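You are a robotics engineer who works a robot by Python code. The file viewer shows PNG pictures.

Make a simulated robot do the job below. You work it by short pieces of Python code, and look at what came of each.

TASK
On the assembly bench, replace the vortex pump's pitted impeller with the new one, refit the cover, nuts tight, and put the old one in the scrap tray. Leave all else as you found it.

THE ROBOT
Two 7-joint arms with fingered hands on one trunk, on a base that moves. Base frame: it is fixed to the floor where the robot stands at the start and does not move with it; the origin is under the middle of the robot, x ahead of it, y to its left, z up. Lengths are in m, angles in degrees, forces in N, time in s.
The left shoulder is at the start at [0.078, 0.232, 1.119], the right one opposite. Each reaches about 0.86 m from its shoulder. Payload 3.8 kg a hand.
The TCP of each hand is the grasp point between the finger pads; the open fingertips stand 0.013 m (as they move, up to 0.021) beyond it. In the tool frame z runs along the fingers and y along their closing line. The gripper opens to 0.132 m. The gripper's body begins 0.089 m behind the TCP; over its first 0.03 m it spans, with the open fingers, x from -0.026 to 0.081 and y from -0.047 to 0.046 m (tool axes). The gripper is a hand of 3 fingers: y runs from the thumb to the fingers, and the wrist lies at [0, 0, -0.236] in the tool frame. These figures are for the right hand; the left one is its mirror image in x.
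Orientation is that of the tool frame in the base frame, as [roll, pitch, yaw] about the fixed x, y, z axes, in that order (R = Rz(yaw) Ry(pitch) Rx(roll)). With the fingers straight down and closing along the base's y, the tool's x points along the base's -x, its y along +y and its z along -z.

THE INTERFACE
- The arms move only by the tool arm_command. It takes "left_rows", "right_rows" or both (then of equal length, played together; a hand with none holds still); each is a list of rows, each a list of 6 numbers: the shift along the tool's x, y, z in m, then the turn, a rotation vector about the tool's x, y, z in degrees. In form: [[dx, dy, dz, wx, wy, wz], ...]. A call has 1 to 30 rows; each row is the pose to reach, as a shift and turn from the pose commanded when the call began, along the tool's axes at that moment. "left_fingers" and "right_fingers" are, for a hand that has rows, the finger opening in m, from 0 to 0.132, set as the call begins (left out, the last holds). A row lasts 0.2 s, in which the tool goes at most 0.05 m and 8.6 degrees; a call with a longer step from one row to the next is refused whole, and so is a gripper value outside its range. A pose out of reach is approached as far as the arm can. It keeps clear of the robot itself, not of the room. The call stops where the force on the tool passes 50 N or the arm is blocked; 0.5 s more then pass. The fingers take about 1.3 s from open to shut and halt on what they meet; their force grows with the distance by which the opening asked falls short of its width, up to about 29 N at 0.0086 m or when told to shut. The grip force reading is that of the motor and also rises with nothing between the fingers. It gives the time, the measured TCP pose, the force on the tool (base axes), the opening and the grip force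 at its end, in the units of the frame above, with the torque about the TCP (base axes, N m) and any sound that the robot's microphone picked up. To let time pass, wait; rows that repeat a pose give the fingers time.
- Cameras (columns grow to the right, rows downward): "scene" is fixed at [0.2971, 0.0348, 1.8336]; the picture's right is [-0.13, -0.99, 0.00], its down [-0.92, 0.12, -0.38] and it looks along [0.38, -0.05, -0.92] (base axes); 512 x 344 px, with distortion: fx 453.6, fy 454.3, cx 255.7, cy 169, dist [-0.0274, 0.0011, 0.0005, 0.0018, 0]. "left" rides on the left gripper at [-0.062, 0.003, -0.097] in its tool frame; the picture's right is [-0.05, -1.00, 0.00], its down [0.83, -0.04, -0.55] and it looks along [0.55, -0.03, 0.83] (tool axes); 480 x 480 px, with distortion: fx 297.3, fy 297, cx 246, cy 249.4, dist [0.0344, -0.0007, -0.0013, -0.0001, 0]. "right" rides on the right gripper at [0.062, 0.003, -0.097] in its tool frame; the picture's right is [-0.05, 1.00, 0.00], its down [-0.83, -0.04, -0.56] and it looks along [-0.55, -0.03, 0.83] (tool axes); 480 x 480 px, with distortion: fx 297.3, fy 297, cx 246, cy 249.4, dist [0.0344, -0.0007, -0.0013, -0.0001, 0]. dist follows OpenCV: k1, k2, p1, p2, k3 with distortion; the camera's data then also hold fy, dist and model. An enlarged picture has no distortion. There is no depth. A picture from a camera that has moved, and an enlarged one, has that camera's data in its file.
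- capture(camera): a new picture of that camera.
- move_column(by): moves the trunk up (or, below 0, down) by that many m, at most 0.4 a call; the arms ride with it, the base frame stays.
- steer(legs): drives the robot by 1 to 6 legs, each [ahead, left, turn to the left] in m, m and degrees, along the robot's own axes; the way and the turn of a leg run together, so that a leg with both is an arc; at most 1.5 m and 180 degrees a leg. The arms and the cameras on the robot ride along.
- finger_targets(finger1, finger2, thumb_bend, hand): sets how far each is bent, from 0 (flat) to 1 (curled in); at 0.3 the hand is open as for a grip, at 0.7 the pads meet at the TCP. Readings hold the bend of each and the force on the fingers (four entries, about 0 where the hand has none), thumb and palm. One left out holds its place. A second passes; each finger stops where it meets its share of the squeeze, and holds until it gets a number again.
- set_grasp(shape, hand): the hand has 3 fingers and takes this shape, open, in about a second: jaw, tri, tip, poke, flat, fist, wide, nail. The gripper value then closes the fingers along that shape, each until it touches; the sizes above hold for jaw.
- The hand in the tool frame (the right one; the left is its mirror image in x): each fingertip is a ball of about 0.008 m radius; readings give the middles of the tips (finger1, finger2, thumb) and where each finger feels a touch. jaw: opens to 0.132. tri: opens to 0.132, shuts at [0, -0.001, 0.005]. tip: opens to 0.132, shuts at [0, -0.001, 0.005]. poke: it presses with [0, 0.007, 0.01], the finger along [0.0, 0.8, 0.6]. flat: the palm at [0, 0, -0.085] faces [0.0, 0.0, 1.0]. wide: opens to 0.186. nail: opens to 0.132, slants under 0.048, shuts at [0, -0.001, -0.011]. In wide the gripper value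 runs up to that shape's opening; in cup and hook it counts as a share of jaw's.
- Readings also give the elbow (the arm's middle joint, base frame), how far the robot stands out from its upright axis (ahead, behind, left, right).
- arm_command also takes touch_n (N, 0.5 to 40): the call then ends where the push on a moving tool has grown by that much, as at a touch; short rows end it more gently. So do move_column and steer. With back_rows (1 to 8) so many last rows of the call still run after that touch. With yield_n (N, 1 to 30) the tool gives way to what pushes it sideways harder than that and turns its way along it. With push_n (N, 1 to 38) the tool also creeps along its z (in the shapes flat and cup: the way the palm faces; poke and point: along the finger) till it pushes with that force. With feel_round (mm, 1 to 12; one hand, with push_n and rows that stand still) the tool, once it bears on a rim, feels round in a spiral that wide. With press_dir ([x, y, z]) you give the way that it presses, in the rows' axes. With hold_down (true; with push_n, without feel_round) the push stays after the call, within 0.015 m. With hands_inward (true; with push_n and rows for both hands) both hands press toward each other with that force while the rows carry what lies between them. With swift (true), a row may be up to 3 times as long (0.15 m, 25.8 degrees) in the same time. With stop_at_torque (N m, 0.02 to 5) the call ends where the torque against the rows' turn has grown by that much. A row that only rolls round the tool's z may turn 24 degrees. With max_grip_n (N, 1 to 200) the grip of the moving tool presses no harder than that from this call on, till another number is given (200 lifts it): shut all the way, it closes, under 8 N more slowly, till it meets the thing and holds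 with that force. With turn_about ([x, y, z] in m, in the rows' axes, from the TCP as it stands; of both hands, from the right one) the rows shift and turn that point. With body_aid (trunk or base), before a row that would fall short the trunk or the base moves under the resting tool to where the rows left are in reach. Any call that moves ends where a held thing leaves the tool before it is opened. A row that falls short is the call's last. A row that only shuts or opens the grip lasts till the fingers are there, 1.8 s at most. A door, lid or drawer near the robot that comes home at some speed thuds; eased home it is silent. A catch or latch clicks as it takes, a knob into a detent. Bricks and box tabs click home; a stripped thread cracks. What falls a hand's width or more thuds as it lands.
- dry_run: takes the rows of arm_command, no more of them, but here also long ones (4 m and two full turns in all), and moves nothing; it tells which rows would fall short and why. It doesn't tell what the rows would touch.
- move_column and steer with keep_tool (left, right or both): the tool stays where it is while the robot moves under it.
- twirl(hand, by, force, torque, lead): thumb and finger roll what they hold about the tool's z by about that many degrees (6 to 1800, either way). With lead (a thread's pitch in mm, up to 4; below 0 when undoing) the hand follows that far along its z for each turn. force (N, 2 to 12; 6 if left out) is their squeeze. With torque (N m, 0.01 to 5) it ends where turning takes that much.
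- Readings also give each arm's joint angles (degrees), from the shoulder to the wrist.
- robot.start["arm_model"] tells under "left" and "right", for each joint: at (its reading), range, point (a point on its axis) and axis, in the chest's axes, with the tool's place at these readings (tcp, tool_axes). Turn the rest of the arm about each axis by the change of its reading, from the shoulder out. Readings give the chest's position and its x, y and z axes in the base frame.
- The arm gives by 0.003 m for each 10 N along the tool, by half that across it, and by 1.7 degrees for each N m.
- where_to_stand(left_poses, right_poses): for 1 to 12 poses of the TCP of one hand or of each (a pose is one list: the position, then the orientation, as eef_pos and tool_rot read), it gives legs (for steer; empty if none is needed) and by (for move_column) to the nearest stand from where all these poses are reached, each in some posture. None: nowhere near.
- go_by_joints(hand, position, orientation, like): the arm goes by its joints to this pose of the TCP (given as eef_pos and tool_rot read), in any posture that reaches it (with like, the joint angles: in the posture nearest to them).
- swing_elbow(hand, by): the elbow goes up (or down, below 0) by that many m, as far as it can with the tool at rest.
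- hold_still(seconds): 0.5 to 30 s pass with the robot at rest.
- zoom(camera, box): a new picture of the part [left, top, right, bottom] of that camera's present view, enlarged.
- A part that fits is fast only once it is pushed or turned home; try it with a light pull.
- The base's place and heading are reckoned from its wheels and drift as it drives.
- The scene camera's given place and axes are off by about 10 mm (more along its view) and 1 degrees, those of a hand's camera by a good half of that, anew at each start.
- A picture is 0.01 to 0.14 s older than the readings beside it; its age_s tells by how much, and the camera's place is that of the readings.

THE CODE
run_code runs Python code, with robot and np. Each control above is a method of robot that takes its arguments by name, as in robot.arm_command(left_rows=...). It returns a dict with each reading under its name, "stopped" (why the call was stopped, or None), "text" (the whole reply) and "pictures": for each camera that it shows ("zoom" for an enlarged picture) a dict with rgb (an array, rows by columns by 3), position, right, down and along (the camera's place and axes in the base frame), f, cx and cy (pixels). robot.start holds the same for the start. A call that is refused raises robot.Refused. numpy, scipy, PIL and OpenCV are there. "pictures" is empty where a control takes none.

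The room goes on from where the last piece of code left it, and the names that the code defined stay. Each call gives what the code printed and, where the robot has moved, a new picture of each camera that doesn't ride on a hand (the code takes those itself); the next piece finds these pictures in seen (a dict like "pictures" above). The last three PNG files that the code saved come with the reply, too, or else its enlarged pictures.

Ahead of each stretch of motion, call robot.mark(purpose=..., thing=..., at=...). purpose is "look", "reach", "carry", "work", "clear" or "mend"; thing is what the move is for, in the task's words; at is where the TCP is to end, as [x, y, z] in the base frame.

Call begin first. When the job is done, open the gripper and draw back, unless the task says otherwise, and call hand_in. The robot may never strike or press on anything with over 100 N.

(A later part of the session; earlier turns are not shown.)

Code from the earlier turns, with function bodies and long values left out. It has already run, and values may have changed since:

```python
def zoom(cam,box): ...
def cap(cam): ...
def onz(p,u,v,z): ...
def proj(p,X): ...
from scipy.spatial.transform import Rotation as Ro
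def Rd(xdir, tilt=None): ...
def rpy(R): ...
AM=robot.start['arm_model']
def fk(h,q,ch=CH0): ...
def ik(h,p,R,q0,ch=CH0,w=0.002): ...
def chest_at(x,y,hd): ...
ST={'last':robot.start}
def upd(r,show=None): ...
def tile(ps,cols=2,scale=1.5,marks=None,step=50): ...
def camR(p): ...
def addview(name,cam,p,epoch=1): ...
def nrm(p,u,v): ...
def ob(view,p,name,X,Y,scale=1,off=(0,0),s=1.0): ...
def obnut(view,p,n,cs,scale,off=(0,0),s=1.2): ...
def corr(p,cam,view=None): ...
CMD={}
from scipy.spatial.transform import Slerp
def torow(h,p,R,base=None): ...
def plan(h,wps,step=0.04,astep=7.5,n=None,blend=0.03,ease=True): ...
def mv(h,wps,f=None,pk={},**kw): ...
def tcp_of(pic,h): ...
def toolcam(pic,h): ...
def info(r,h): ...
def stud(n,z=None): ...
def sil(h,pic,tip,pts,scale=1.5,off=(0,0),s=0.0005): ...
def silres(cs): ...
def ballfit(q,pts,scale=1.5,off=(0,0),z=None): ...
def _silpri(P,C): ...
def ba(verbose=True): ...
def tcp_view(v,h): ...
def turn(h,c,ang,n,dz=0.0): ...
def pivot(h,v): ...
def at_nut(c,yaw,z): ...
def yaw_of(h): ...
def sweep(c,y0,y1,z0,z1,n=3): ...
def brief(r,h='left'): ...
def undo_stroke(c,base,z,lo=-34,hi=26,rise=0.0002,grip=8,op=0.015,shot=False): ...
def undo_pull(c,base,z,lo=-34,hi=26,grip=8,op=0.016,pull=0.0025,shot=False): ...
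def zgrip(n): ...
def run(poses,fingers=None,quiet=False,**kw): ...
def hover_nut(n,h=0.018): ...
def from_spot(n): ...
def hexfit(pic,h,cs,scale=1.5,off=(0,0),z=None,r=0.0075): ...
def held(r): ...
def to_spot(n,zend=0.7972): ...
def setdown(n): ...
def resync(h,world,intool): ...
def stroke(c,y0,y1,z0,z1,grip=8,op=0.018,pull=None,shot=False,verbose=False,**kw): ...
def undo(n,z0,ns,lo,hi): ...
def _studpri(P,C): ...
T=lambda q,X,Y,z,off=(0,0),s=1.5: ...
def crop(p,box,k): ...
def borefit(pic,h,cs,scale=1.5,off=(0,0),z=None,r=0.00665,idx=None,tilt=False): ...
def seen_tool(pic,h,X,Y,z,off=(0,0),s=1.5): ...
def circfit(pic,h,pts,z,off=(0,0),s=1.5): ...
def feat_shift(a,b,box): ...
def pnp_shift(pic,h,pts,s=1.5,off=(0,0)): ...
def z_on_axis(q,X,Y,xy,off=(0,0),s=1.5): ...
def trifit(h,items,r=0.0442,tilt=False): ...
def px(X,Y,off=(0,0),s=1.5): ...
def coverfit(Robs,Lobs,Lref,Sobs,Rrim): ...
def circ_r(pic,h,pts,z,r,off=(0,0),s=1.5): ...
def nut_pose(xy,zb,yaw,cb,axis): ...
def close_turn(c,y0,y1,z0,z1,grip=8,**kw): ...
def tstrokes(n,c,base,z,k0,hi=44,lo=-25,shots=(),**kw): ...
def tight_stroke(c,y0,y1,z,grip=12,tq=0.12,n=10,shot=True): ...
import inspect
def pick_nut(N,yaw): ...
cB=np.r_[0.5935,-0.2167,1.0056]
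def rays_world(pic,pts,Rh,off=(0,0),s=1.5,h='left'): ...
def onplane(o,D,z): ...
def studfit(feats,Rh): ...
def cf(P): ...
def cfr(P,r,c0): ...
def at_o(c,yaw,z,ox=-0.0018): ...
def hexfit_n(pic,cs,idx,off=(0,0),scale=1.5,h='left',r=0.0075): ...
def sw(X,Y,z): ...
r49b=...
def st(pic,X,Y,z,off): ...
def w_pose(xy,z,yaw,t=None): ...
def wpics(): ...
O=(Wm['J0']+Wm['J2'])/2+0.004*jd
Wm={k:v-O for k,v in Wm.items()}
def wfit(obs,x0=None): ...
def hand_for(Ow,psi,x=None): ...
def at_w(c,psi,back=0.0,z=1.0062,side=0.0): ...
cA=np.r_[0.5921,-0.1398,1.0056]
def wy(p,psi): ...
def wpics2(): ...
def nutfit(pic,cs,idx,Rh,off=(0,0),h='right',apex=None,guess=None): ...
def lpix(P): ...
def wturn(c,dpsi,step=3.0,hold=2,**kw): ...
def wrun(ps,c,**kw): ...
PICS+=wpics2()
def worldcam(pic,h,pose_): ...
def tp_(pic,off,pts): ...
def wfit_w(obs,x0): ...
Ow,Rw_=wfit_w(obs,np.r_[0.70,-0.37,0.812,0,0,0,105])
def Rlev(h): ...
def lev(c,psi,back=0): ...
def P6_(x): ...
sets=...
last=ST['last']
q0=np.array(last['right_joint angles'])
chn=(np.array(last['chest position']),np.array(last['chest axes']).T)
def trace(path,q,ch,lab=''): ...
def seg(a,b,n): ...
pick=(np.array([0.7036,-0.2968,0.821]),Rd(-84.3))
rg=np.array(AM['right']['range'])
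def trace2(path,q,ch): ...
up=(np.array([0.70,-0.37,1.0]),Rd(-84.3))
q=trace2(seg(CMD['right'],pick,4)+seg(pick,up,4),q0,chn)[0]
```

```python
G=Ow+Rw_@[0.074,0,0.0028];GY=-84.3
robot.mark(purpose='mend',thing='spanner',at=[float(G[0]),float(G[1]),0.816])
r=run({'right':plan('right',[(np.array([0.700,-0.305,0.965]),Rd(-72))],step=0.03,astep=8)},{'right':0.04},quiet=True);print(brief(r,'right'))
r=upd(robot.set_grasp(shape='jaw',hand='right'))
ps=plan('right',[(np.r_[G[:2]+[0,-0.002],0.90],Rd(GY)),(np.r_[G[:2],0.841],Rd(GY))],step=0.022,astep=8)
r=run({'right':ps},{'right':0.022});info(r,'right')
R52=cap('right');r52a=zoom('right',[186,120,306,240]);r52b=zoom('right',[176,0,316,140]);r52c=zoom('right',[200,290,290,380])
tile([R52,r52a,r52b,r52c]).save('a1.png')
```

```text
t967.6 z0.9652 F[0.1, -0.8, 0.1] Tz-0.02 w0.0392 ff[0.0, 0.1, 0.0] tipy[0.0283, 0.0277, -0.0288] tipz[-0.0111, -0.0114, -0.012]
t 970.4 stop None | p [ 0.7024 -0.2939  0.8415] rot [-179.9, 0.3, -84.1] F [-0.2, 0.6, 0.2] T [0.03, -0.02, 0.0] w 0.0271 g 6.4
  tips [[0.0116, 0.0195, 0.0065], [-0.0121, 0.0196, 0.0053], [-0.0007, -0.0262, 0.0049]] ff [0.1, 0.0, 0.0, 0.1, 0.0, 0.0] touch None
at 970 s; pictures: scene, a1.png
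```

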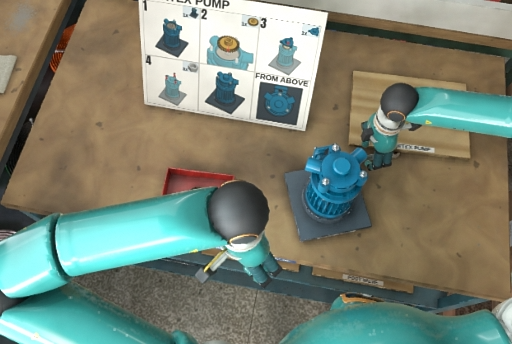

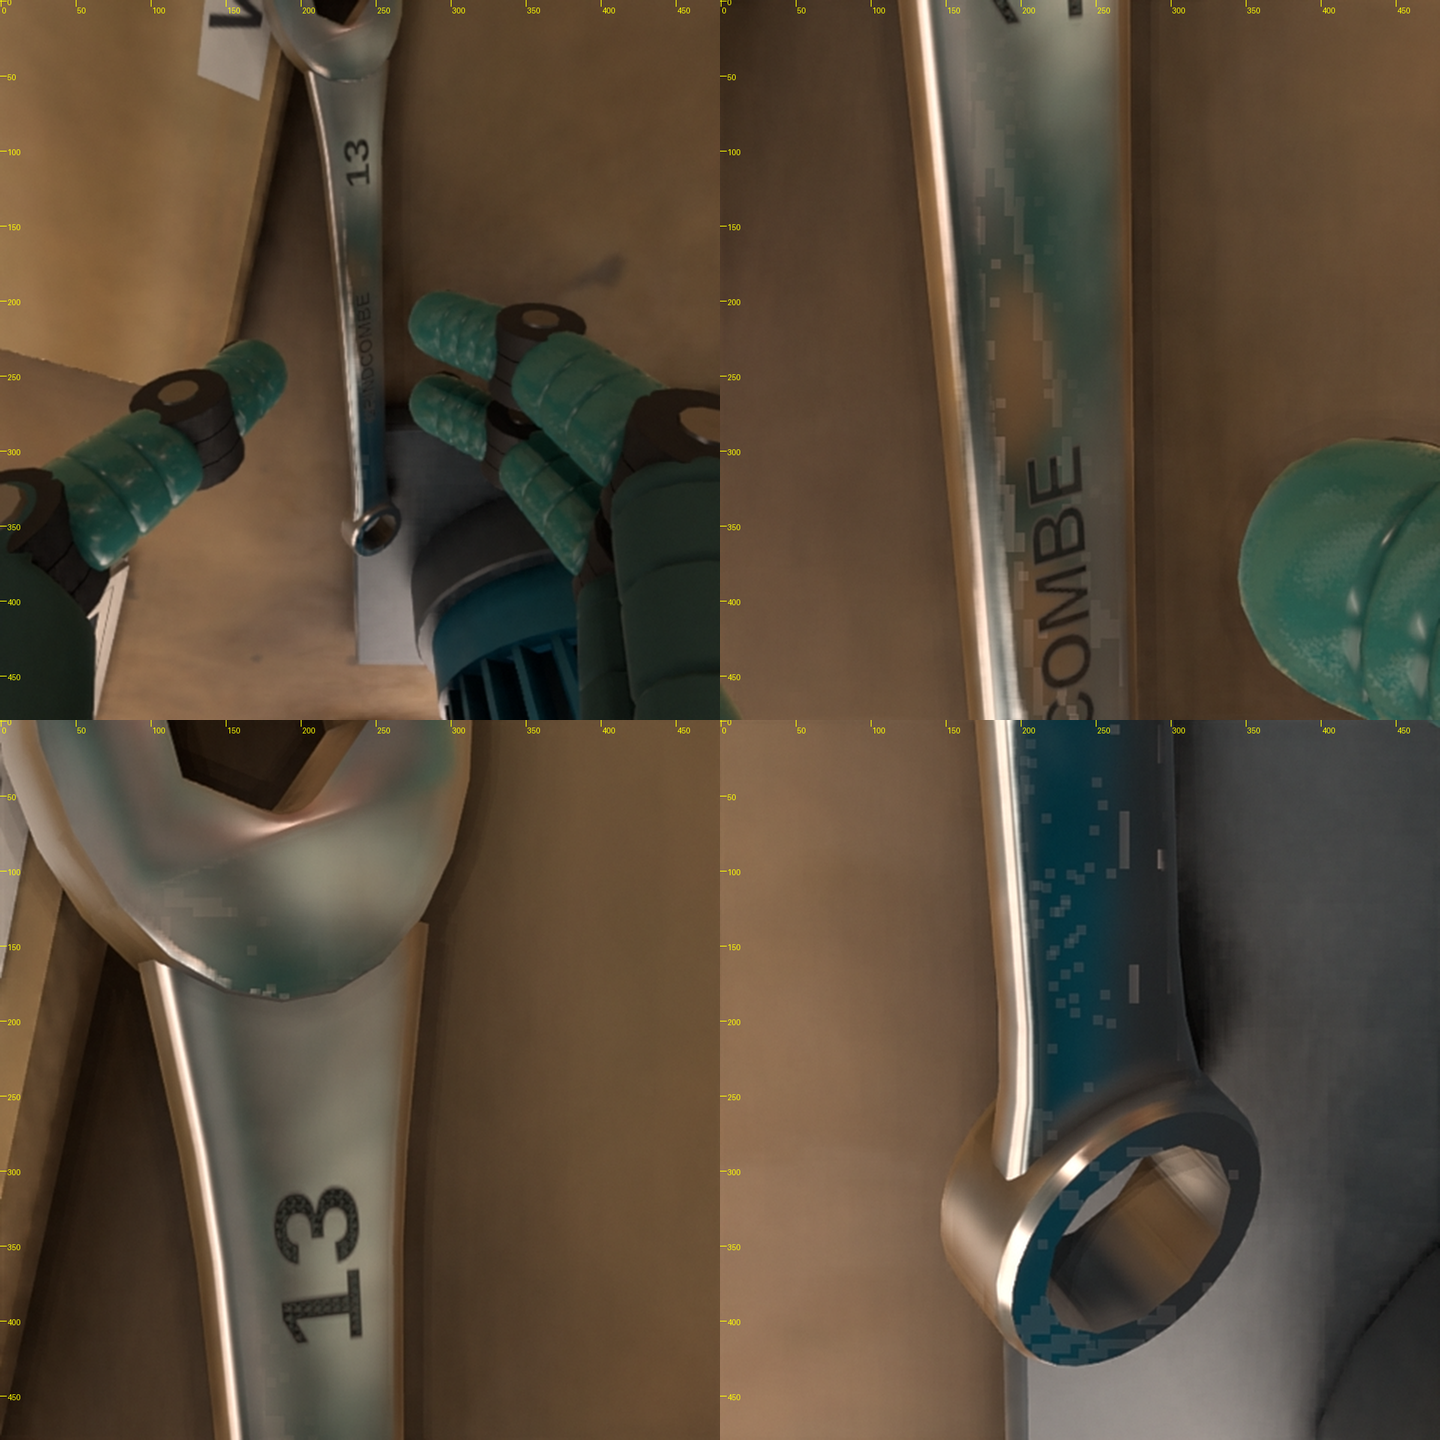

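```python
O0=np.array([-0.070,-0.0017,0.004])
Wm['U0']=st(r49b,231,835,0.0042,(0,720))-O;Wm['U1']=st(r49b,236,891,0.0042,(0,720))-O;Wm['R']=np.array([0.152,-0.00125,-0.0018])
x0=np.r_[0.074,0,0.028,Ro.from_matrix(Rd(GY).T@Rw_).as_rotvec()]
xf=wfit([(r52b,(0,720),dict(J2=(182,777),U0=(361,1338),U1=(361,1269))),(r52a,(720,0),dict(E1=(1027,458),E0=(1080,446))),(r52c,(720,720),dict(R=(1137,1238)))],x0)
Rf=Ro.from_rotvec(xf[3:]).as_matrix();print(rpy(CMD['right'][1]@Rf))
for s_ in(0,0.062,0.074,0.086,0.152): c_=xf[:3]+Rf@[s_,-0.002,0.0026];print(s_,np.round(c_*1e3,1),pivot('right',c_))
```

```text
O [74.4 -0.1 26.8] rot [   5.9   54.7 -169.9] err 2.9 sd [0.07 0.09 0.39] [0.3 1.9 0.7]
[144.3284  -4.0391  95.5191]
0 [74.2  0.  30. ] [ 0.7108 -0.3696  0.811 ]
0.062 [12.3 -0.1 25.7] [ 0.7049 -0.308   0.8153]
0.074 [ 0.3 -0.2 24.8] [ 0.7037 -0.2961  0.8162]
0.086 [-11.6  -0.2  24. ] [ 0.7026 -0.2842  0.817 ]
0.152 [-77.5  -0.4  19.3] [ 0.6962 -0.2187  0.8217]
at 970 s; pictures: none, as the robot has not moved
```

```python
p,R=CMD['right'];CMD['right']=(p-[0,0,0.001],R);p=CMD['right'][0]
tp=p+R@np.array([0,0.0006,0.0231]);print(tp)
r=run({'right':[(p+(tp-p)*k,R) for k in(0.35,0.7,0.9,1.0)]},{'right':0.018},quiet=True,touch_n=3);print(brief(r,'right'),r.get('right_touch'))
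PICS.clear()
def jpics(): return [zoom('right',[186,175,306,295]),zoom('right',[200,320,290,410])]
PICS+=jpics()
if not r['stopped']:
    r=run({'right':[CMD['right']]*5},{'right':0.0},quiet=True,max_grip_n=5);print(brief(r,'right'),r.get('right_touch'))
    PICS+=jpics()
tile(PICS).save('a1.png')
```

```text
[ 0.7029 -0.2958  0.8169]
t972.0 z0.8232 F[-0.2, 0.1, 0.1] Tz0.05 w0.0179 ff[0.0, 0.0, 0.0] tipy[0.0178, 0.0189, -0.0189] tipz[0.0051, 0.0057, 0.0042] STOP stopped in row 4 (right hand): the force on the tool changed by as much as was asked; the commanded pose now lies on the row's line, as far along as the tool got None
at 972 s; pictures: scene, a1.png
```

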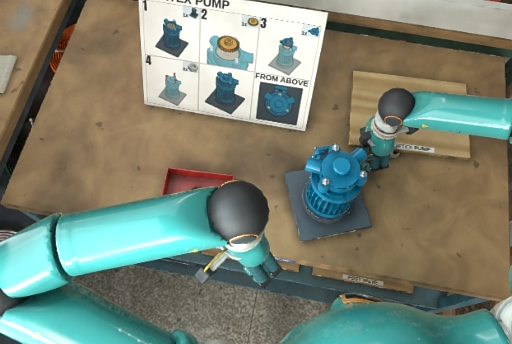

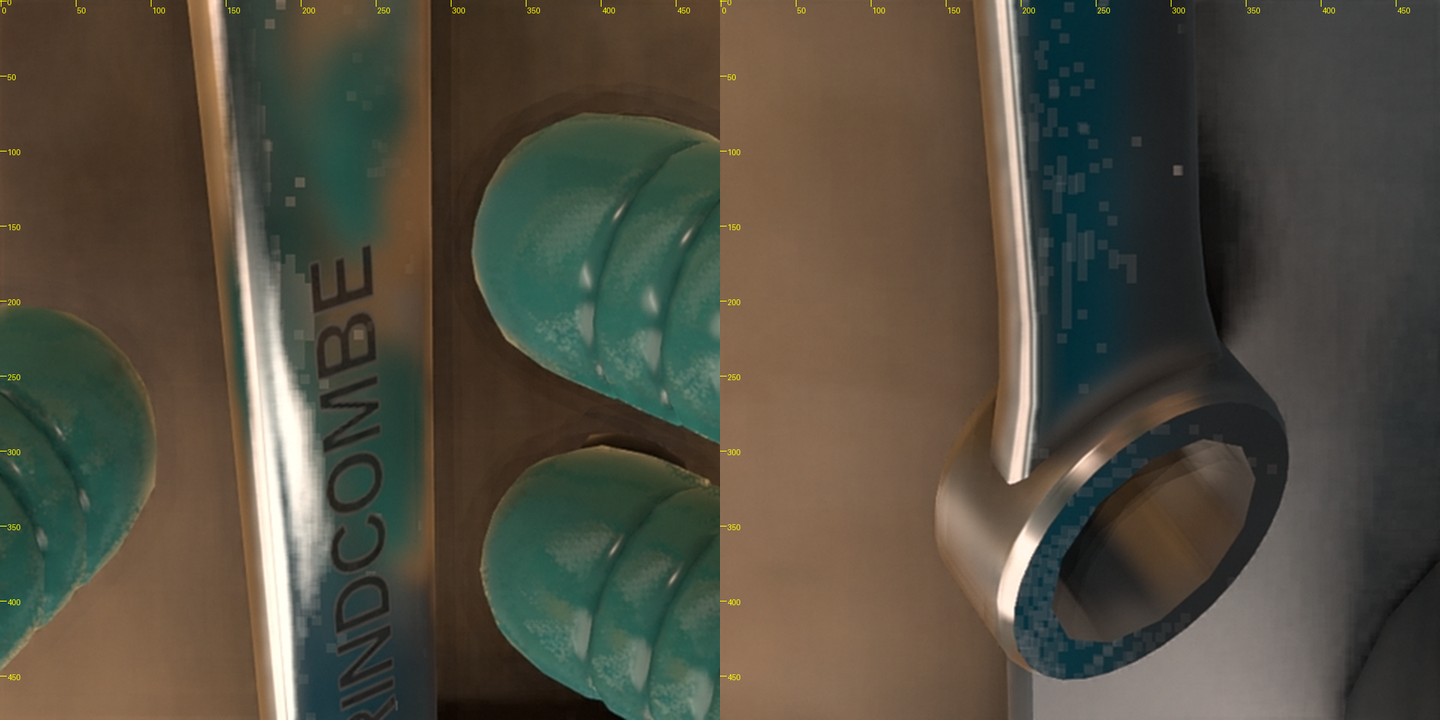

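```python
print(r['text'][:900])
s53=zoom('scene',[330,100,450,190]);l53=zoom('left',[150,300,330,480]);R53=cap('right')
tile([s53,l53,R53]).save('a1.png')
xg=wfit([(PICS[0],(0,0),dict(E1=(311,259),E0=(371,246))),(PICS[1],(720,0),dict(R=(1155,540))),(R53,(0,0),{}) ][:2],xf) if False else None
qq=toolcam(PICS[0],'right')
for dz in(0.015,0.017,0.019,0.021):
    P=np.array([xf[:3]-[0,0.0006,dz]+Rf@Wm[k] for k in('E1','E0')]);print(dz,np.round((proj(qq,P)+.5)*1.5).tolist(),np.round((proj(toolcam(PICS[1],'right'),np.array([xf[:3]-[0,0.0006,dz]+Rf@Wm['R']]))+.5)*1.5+[720,0]).tolist())
```

```text
time: 972.0
left_eef_pos: [0.4614, 0.0387, 1.0799]
left_tool_rot: [-179.9, -0.2, -54.7]
left_wrist_force: [0.3, 0.0, 0.4]
left_ft_torque: [-0.03, -0.04, 0.05]
left_grip_width: 0.0285
left_grasp_force: 0.2
left_shape: nail
left_bend: [0.66, 0.66, 0.49]
left_finger forces: [0.0, 0.1, 0.0, 0.0, 0.1, 0.0]
left_fingertips: [[-0.0124, 0.0226, -0.0109], [0.0121, 0.0232, -0.0115], [-0.001, -0.0251, -0.0122]]
left_joint angles: [145.7, 83.8, -75.3, 138.2, -45.0, 91.6, 122.9]
left_elbow: [0.4249, 0.3357, 1.2845]
right_eef_pos: [0.7037, -0.2937, 0.8232]
right_tool_rot: [-179.9, 0.3, -84.1]
right_wrist_force: [-0.2, 0.1, 0.1]
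right_ft_torque: [-0.02, -0.01, 0.05]
right_grip_width: 0.0179
right_grasp_force: 0.1
right_shape: jaw
right_bend: [0.64, 0.64, 0.65]
right_finger forces: [0.0, 0.0, 0.0, 0.0, 0.0, 0.0]
right_fingertips: [[0.0119, 0.0178, 0.0051], [-0.012, 0.0189, 0.0057], [0.0006, -0.0189, 0.0
0.015 [[293.0, 239.0], [352.0, 219.0]] [[1130.0, 485.0]]
0.017 [[292.0, 255.0], [352.0, 235.0]] [[1130.0, 515.0]]
0.019 [[291.0, 271.0], [352.0, 251.0]] [[1130.0, 545.0]]
0.021 [[289.0, 288.0], [352.0, 267.0]] [[1131.0, 576.0]]
at 972 s; pictures: a1.png
```

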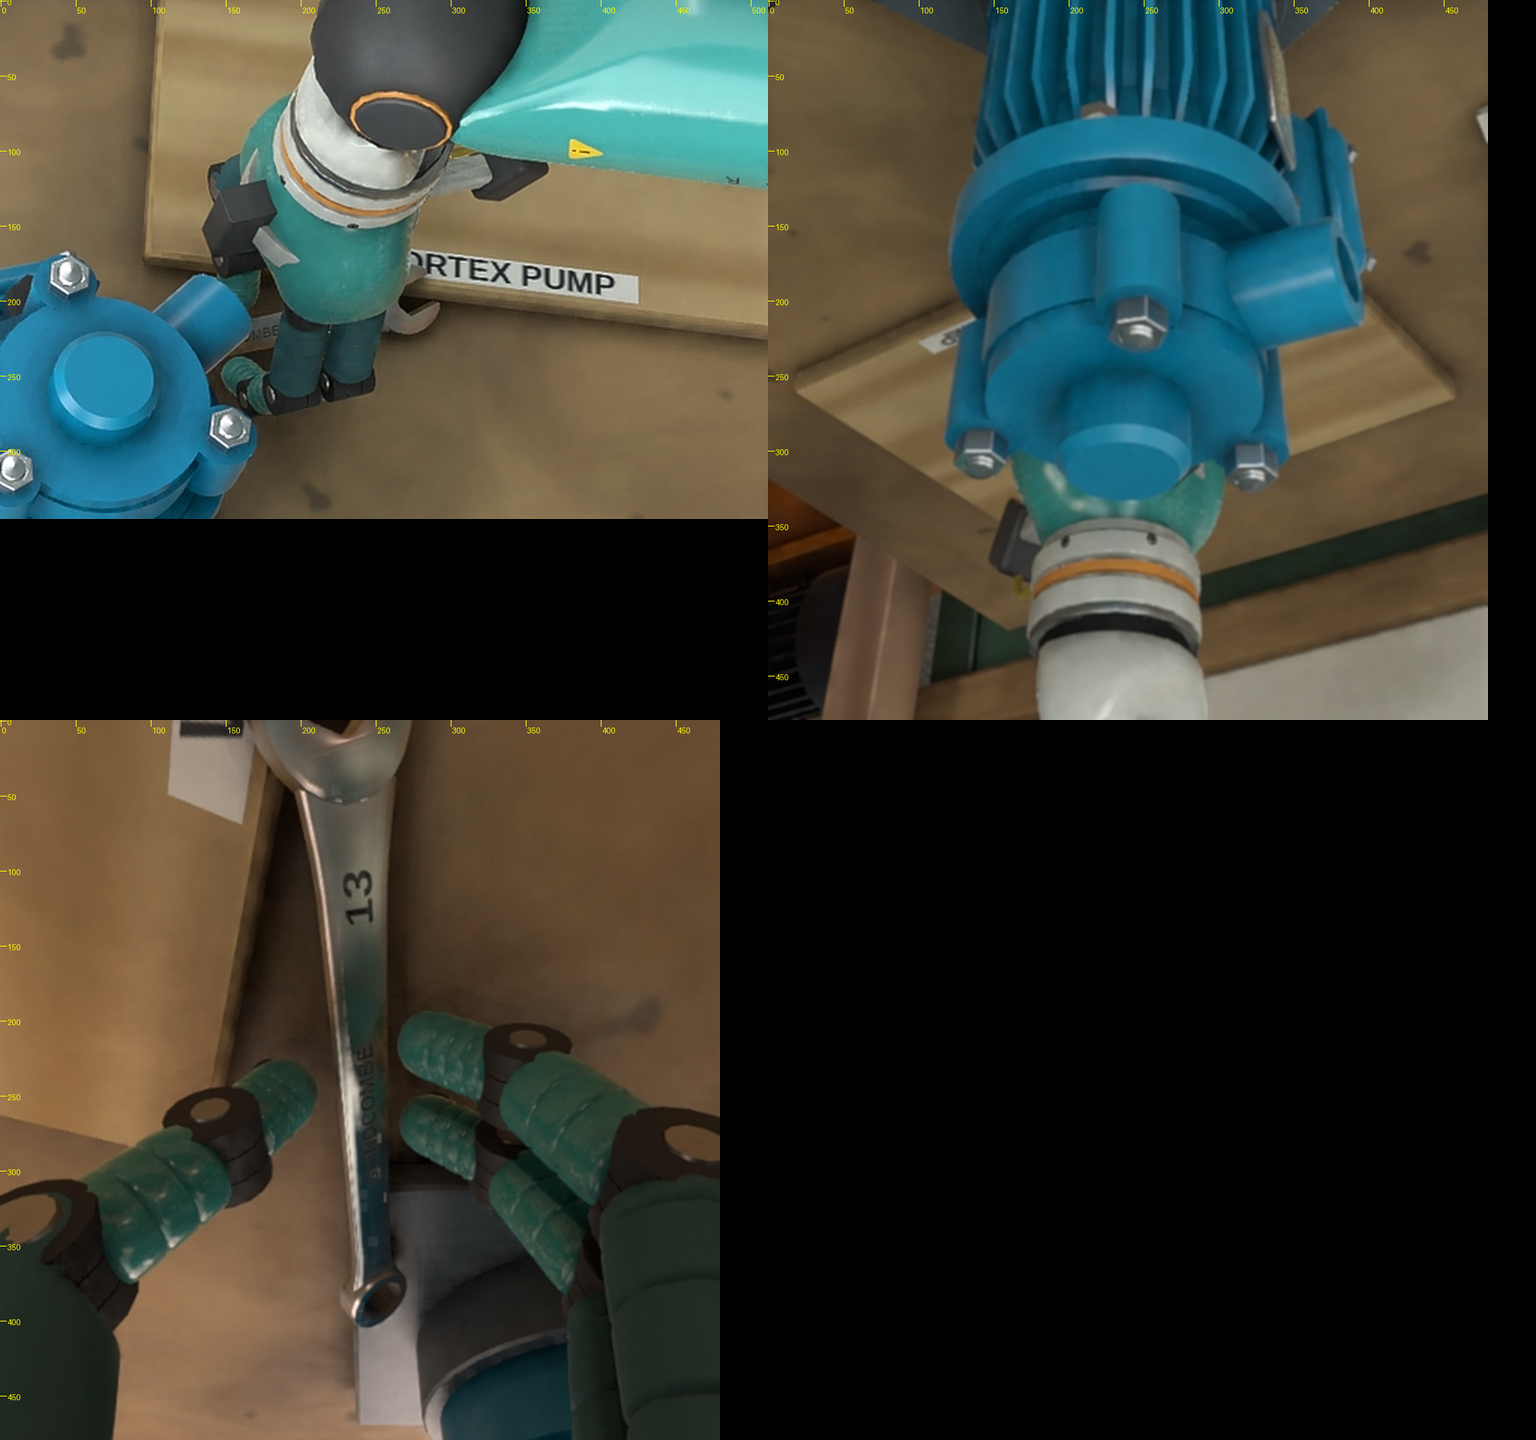

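```python
p,R=CMD['right'];tp=p+R@np.array([0,0.001,0.0046])
r=run({'right':[(p+(tp-p)*k,R) for k in(0.4,0.75,1.0)]},quiet=True,touch_n=4);print(brief(r,'right'),r.get('right_touch'))
PICS.clear();PICS+=jpics()
if not r['stopped']:
    r=run({'right':[CMD['right']]*5},{'right':0.0},quiet=True,max_grip_n=5);print(brief(r,'right'),r.get('right_touch'))
    PICS+=jpics()
tile(PICS).save('a1.png')
```

```text
t973.0 z0.8187 F[-0.7, 0.0, 0.5] Tz-0.02 w0.0163 ff[0.0, 0.0, 0.0] tipy[0.0178, 0.0173, -0.0178] tipz[0.0051, 0.0058, 0.0049] None
t974.5 z0.8187 F[0.3, -0.3, 0.5] Tz0.02 w0.0046 ff[1.0, 1.0, 2.3] tipy[0.009, 0.0081, -0.0077] tipz[0.0035, 0.0048, 0.0034] [[0.0117, 0.0032, 0.0042], [-0.0113, 0.0026, 0.0035], [0.0003, -0.002, 0.0025]]
at 975 s; pictures: scene, a1.png
```

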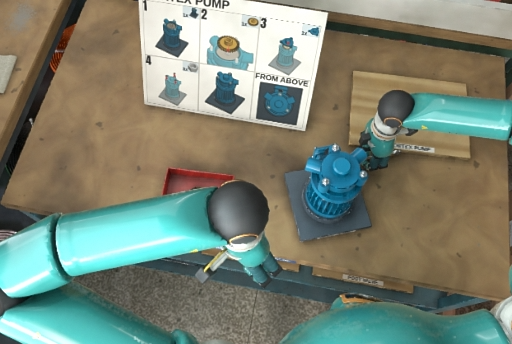

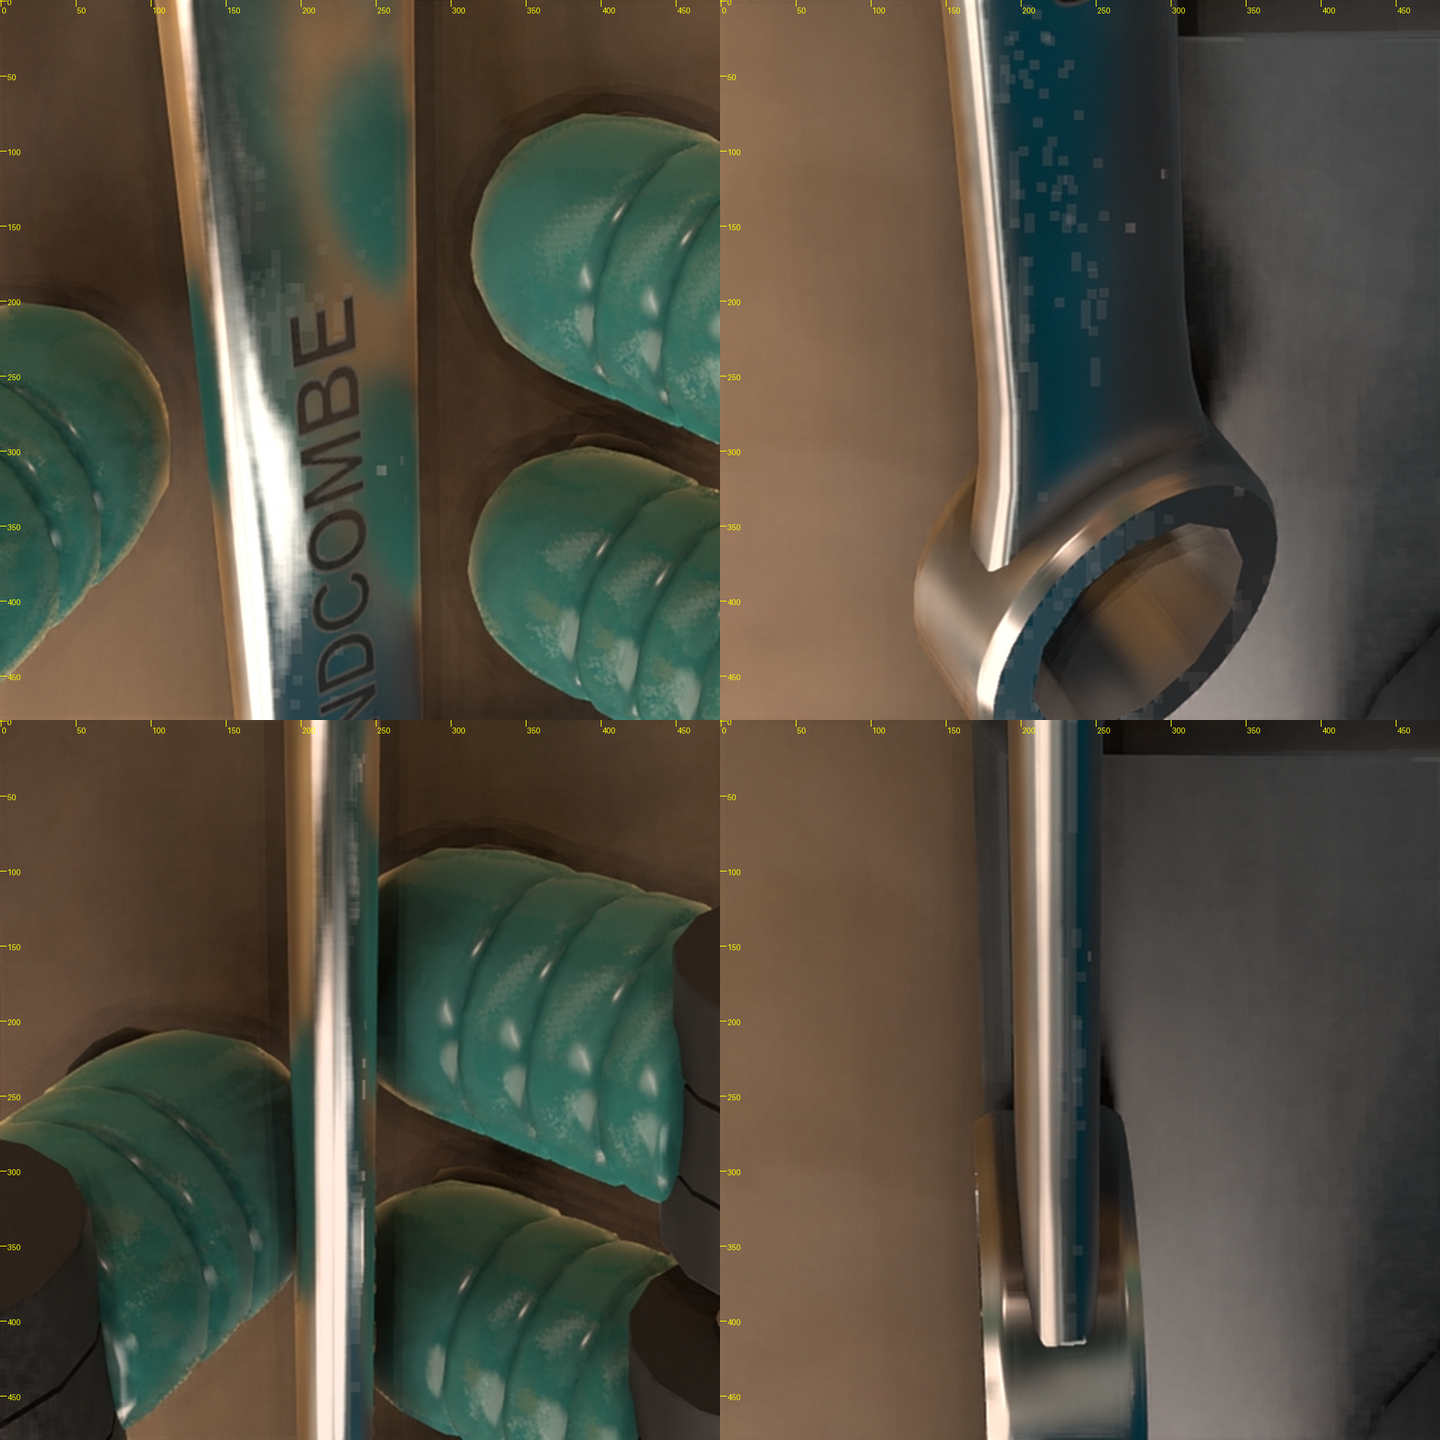

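```python
qq=toolcam(PICS[3],'right')
for z in(-0.014,-0.012,-0.010,-0.008): print(z,np.round(onz(qq,(1063-720)/1.5-.5,(1344-720)/1.5-.5,z)*1e3,1))
r54=zoom('right',[176,0,316,140]);r54b=zoom('right',[200,370,290,460]);s54=zoom('scene',[372,136,420,168])
tile([r54,r54b,s54]).save('a1.png')
```

```text
-0.014 [-67.6  -2.6 -14. ]
-0.012 [-71.1  -2.8 -12. ]
-0.01 [-74.7  -3.  -10. ]
-0.008 [-78.2  -3.2  -8. ]
at 975 s; pictures: a1.png
```

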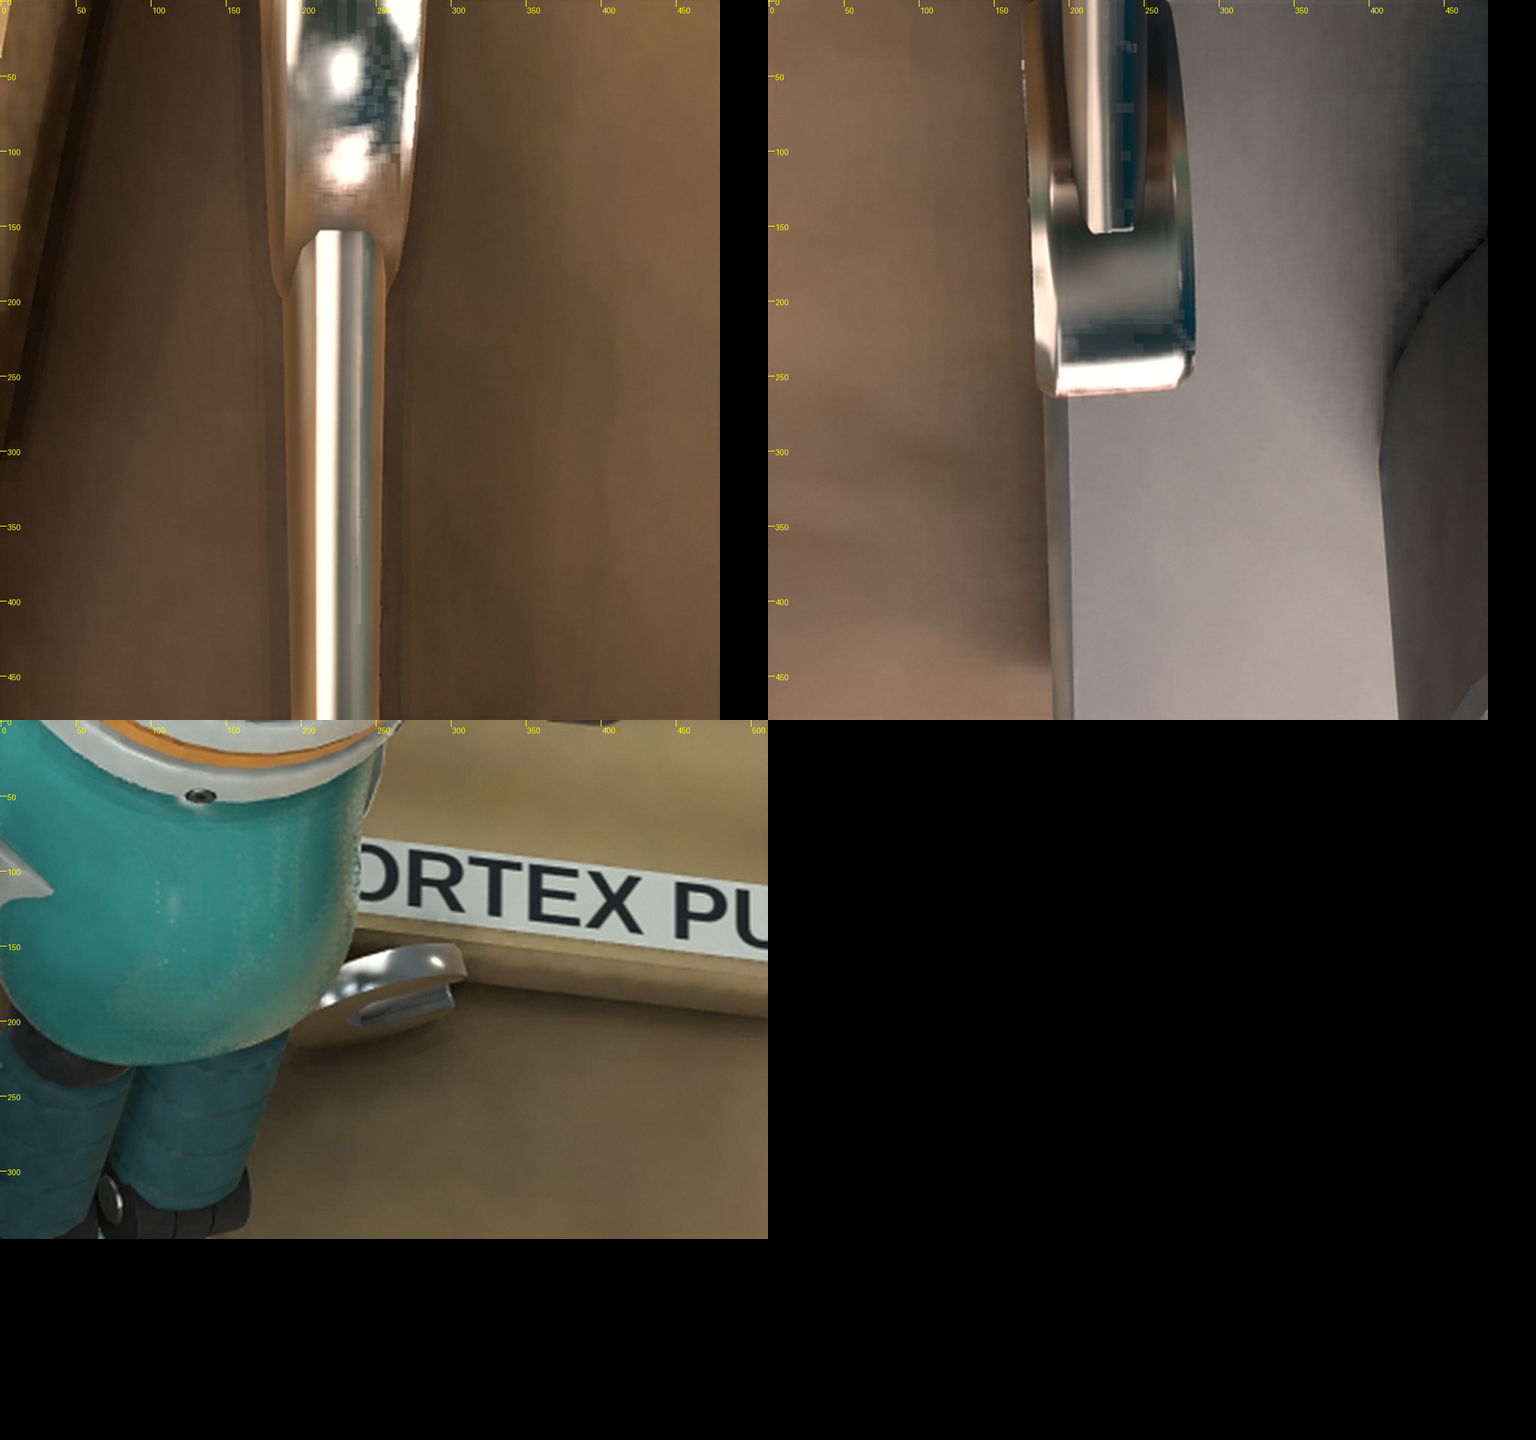

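```python
p,R=CMD['right']
r=run({'right':[(p,R)]*2+[(p+[0,0,0.003],R),(p+[0,0,0.006],R)]},{'right':0.009},quiet=True);print(brief(r,'right'),r.get('right_touch'))
PICS.clear()
def jpics(): return [zoom('right',[186,175,306,295]),zoom('right',[200,340,290,430])]
PICS+=jpics()
r=run({'right':[CMD['right']]*3},{'right':0.0},quiet=True,max_grip_n=7);print(brief(r,'right'),r.get('right_touch'))
PICS+=jpics()
tile(PICS).save('a1.png')
```

```text
t976.2 z0.8254 F[-0.1, 0.1, 0.9] Tz-0.03 w0.009 ff[0.0, 0.0, 0.0] tipy[0.0117, 0.0122, -0.013] tipz[0.0051, 0.0047, 0.0038] None
t977.5 z0.8252 F[0.0, -0.3, -0.4] Tz-0.01 w0.0006 ff[4.0, 2.8, 6.5] tipy[0.0093, 0.0095, -0.0094] tipz[0.0066, 0.0045, 0.0035] [[0.0125, 0.0024, 0.0068], [-0.0113, 0.0017, 0.005], [0.0004, -0.0015, 0.0039]]
at 978 s; pictures: scene, a1.png
```

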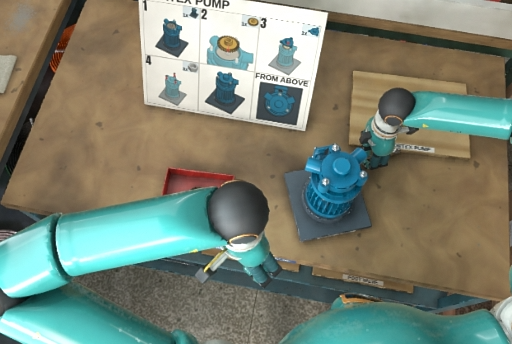

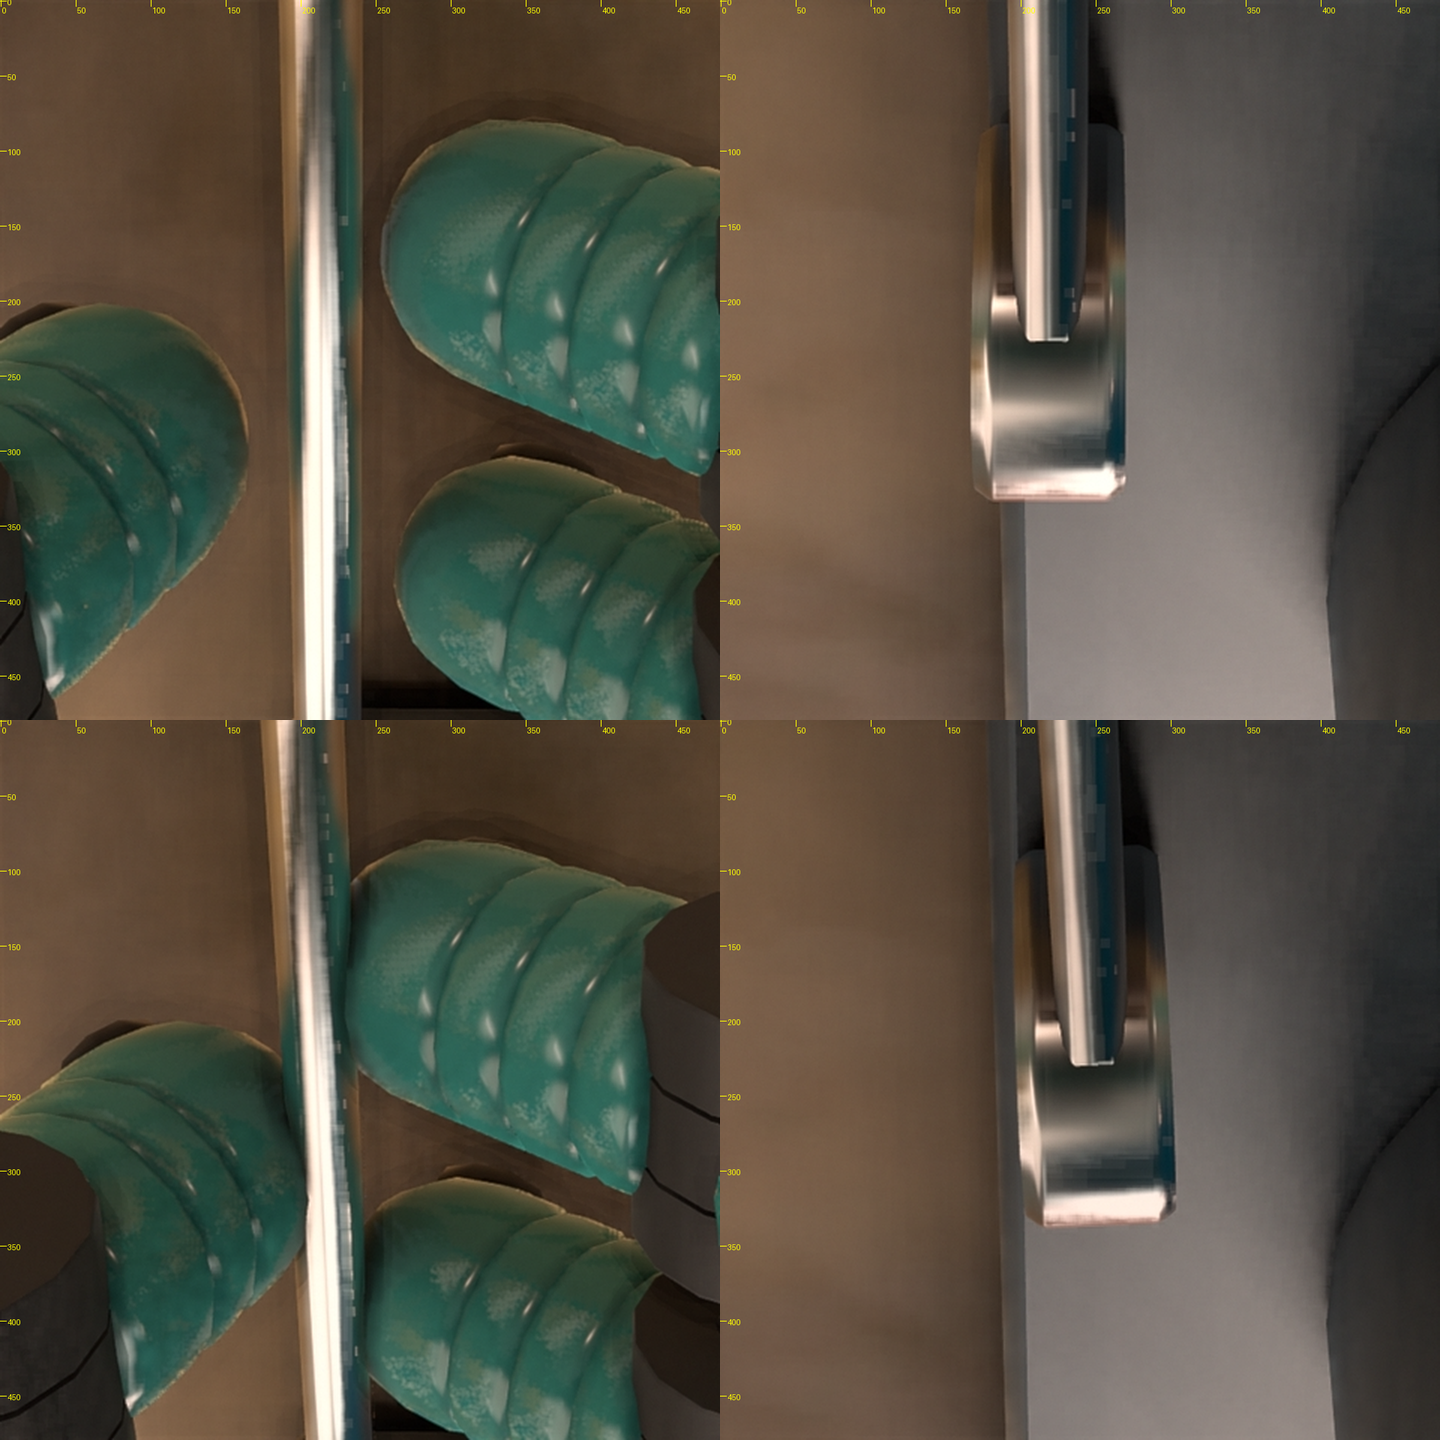

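```python
def ringj(pic,X,Y,off):
    qq=toolcam(pic,'right');P=[onz(qq,(X-off[0])/1.5-.5,(Y-off[1])/1.5-.5,z) for z in(-0.01,0.0)];t=(-0.070-P[0][0])/(P[1][0]-P[0][0]);return np.round((P[0]+t*(P[1]-P[0]))*1e3,1)
print(ringj(PICS[3],1092,1064,(720,720)))
p,R=CMD['right'];PICS.clear()
r=run({'right':[(p+[0,0,z],R) for z in(0.0,0.002,0.005,0.009,0.013,0.015)]},quiet=True,max_grip_n=16);print(brief(r,'right'),r.get('right_touch'))
PICS+=jpics();PICS.append(zoom('right',[176,0,316,140]))
tile(PICS).save('a1.png')
```

```text
[-70.   -1.1  -5.3]
t979.1 z0.8402 F[-0.1, 0.0, -1.1] Tz0.02 w0.0005 ff[7.5, 6.8, 14.1] tipy[0.007, 0.0083, -0.0078] tipz[0.0053, 0.0052, 0.0039] [[0.0125, 0.0024, 0.0051], [-0.0103, 0.0018, 0.0052], [0.0002, -0.0018, 0.0041]]
at 979 s; pictures: scene, a1.png
```

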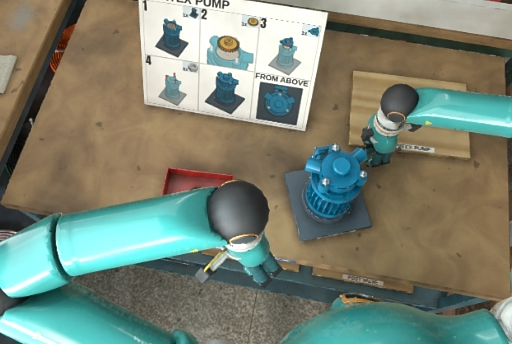

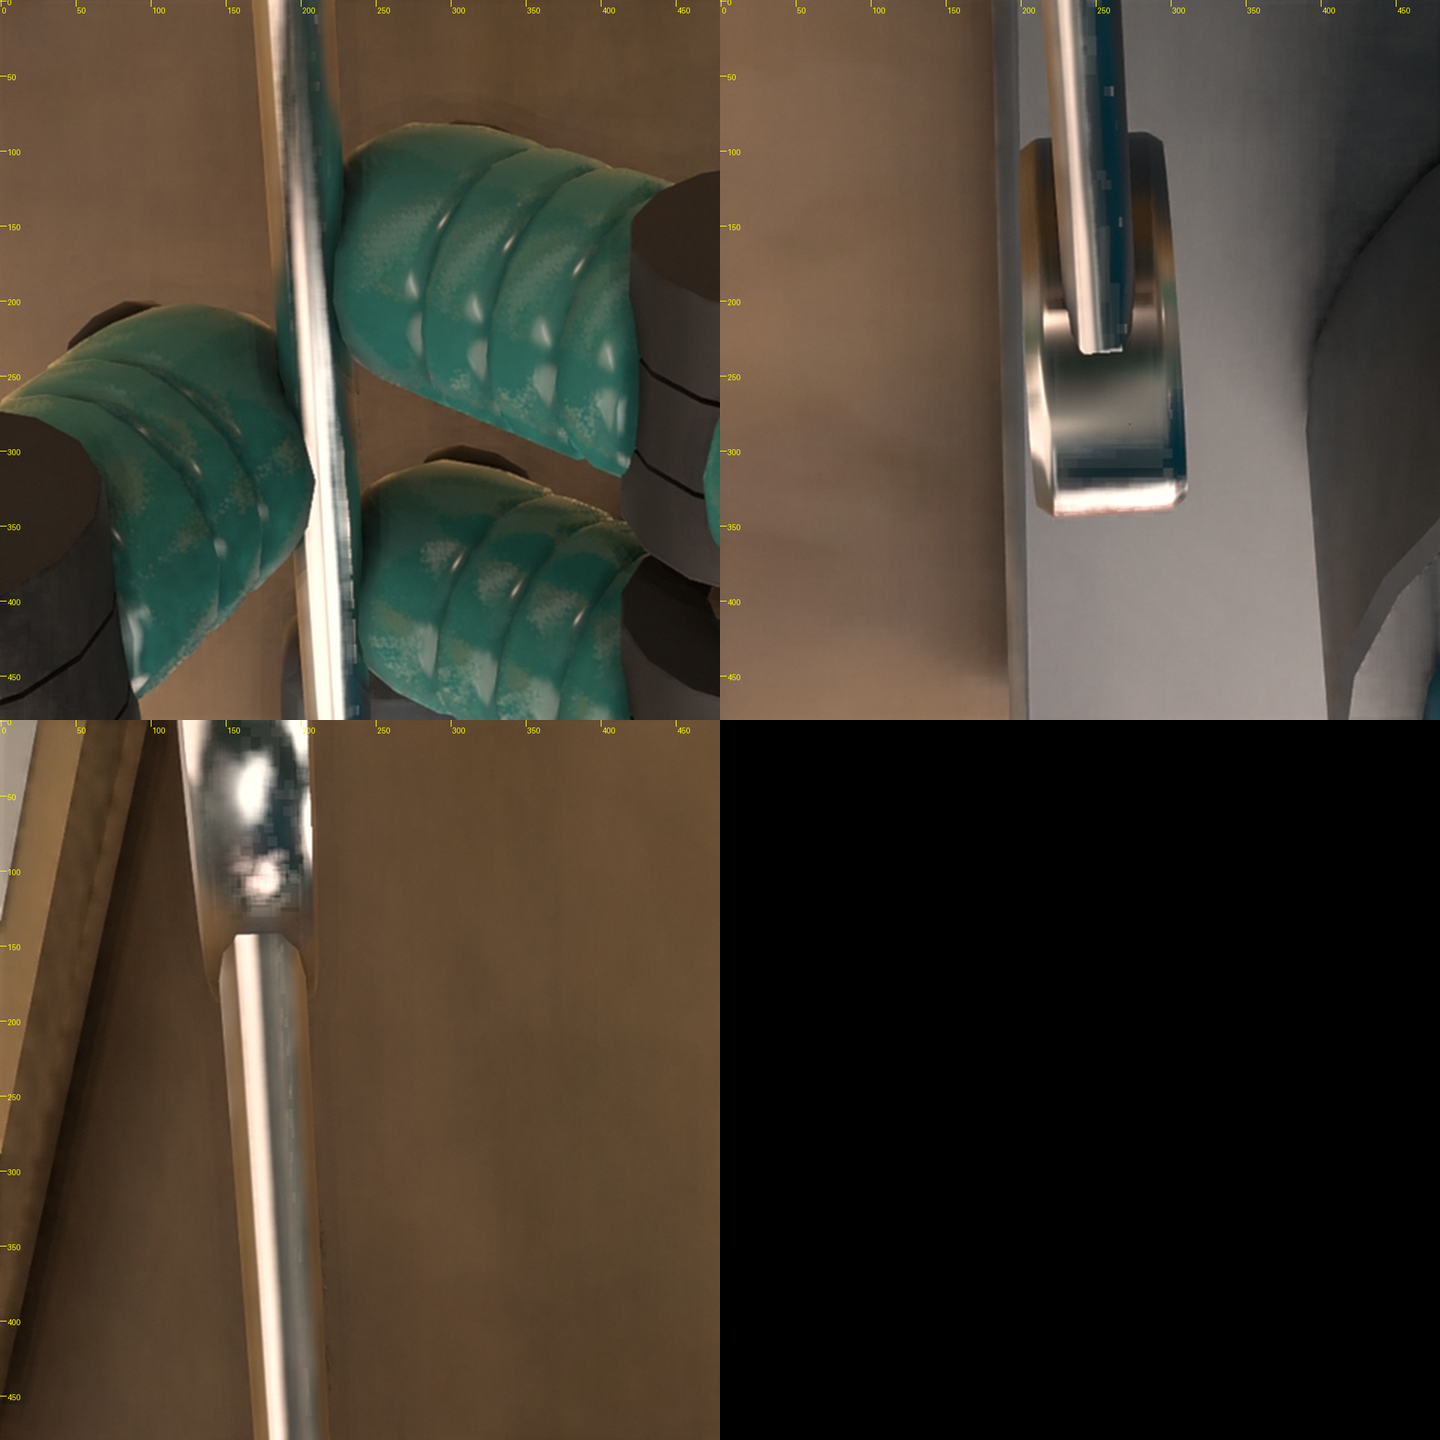

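```python
p,R=CMD['right']
robot.mark(purpose='carry',thing='spanner',at=[0.501,-0.199,1.005])
ps=plan('right',[(np.array([0.706,-0.36,0.885]),R),(np.array([0.69,-0.385,1.0]),R)],step=0.03,astep=8,blend=0.025)
r=run({'right':ps},quiet=True);print(brief(r,'right'),r.get('right_touch'))
if not r['stopped']:
    b4=(np.array(r['right_eef_pos']),np.array(r['left_eef_pos']))
    r=upd(robot.steer(legs=[[-0.19,0,0]],keep_tool='both'));print(brief(r,'right'),r.get('right_touch'),r['robot x, y, heading'],r['right_eef_pos'],r['left_eef_pos'],b4,r['right_joint angles'])
PICS.clear();PICS+=jpics();PICS.append(zoom('right',[176,0,316,140]));PICS.append(cap('left'))
tile(PICS).save('a1.png')
```

```text
t981.1 z1.0007 F[0.3, 0.6, -1.3] Tz0.06 w0.0005 ff[7.3, 6.7, 13.9] tipy[0.007, 0.0083, -0.0078] tipz[0.0053, 0.0052, 0.0039] [[0.0128, 0.0025, 0.0054], [-0.0121, 0.0018, 0.0053], [-0.0003, -0.002, 0.0046]]
t985.5 z1.0000 F[-0.5, -0.6, -0.5] Tz-0.01 w0.0 ff[7.1, 6.8, 14.0] tipy[0.007, 0.0083, -0.0078] tipz[0.0053, 0.0052, 0.0039] [[0.0113, 0.003, 0.0048], [-0.0125, 0.0023, 0.0047], [-0.0003, -0.0017, 0.0043]] [0.0043, -0.1279, 0.3] [0.6927, -0.3834, 1.0] [0.4636, 0.0412, 1.0789] (array([ 0.6908, -0.3839,  1.0007]), array([0.4616, 0.0388, 1.0798])) [121.9, 40.1, -86.6, 23.6, -76.9, 98.2, 4.1]
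at 986 s; pictures: scene, a1.png
```

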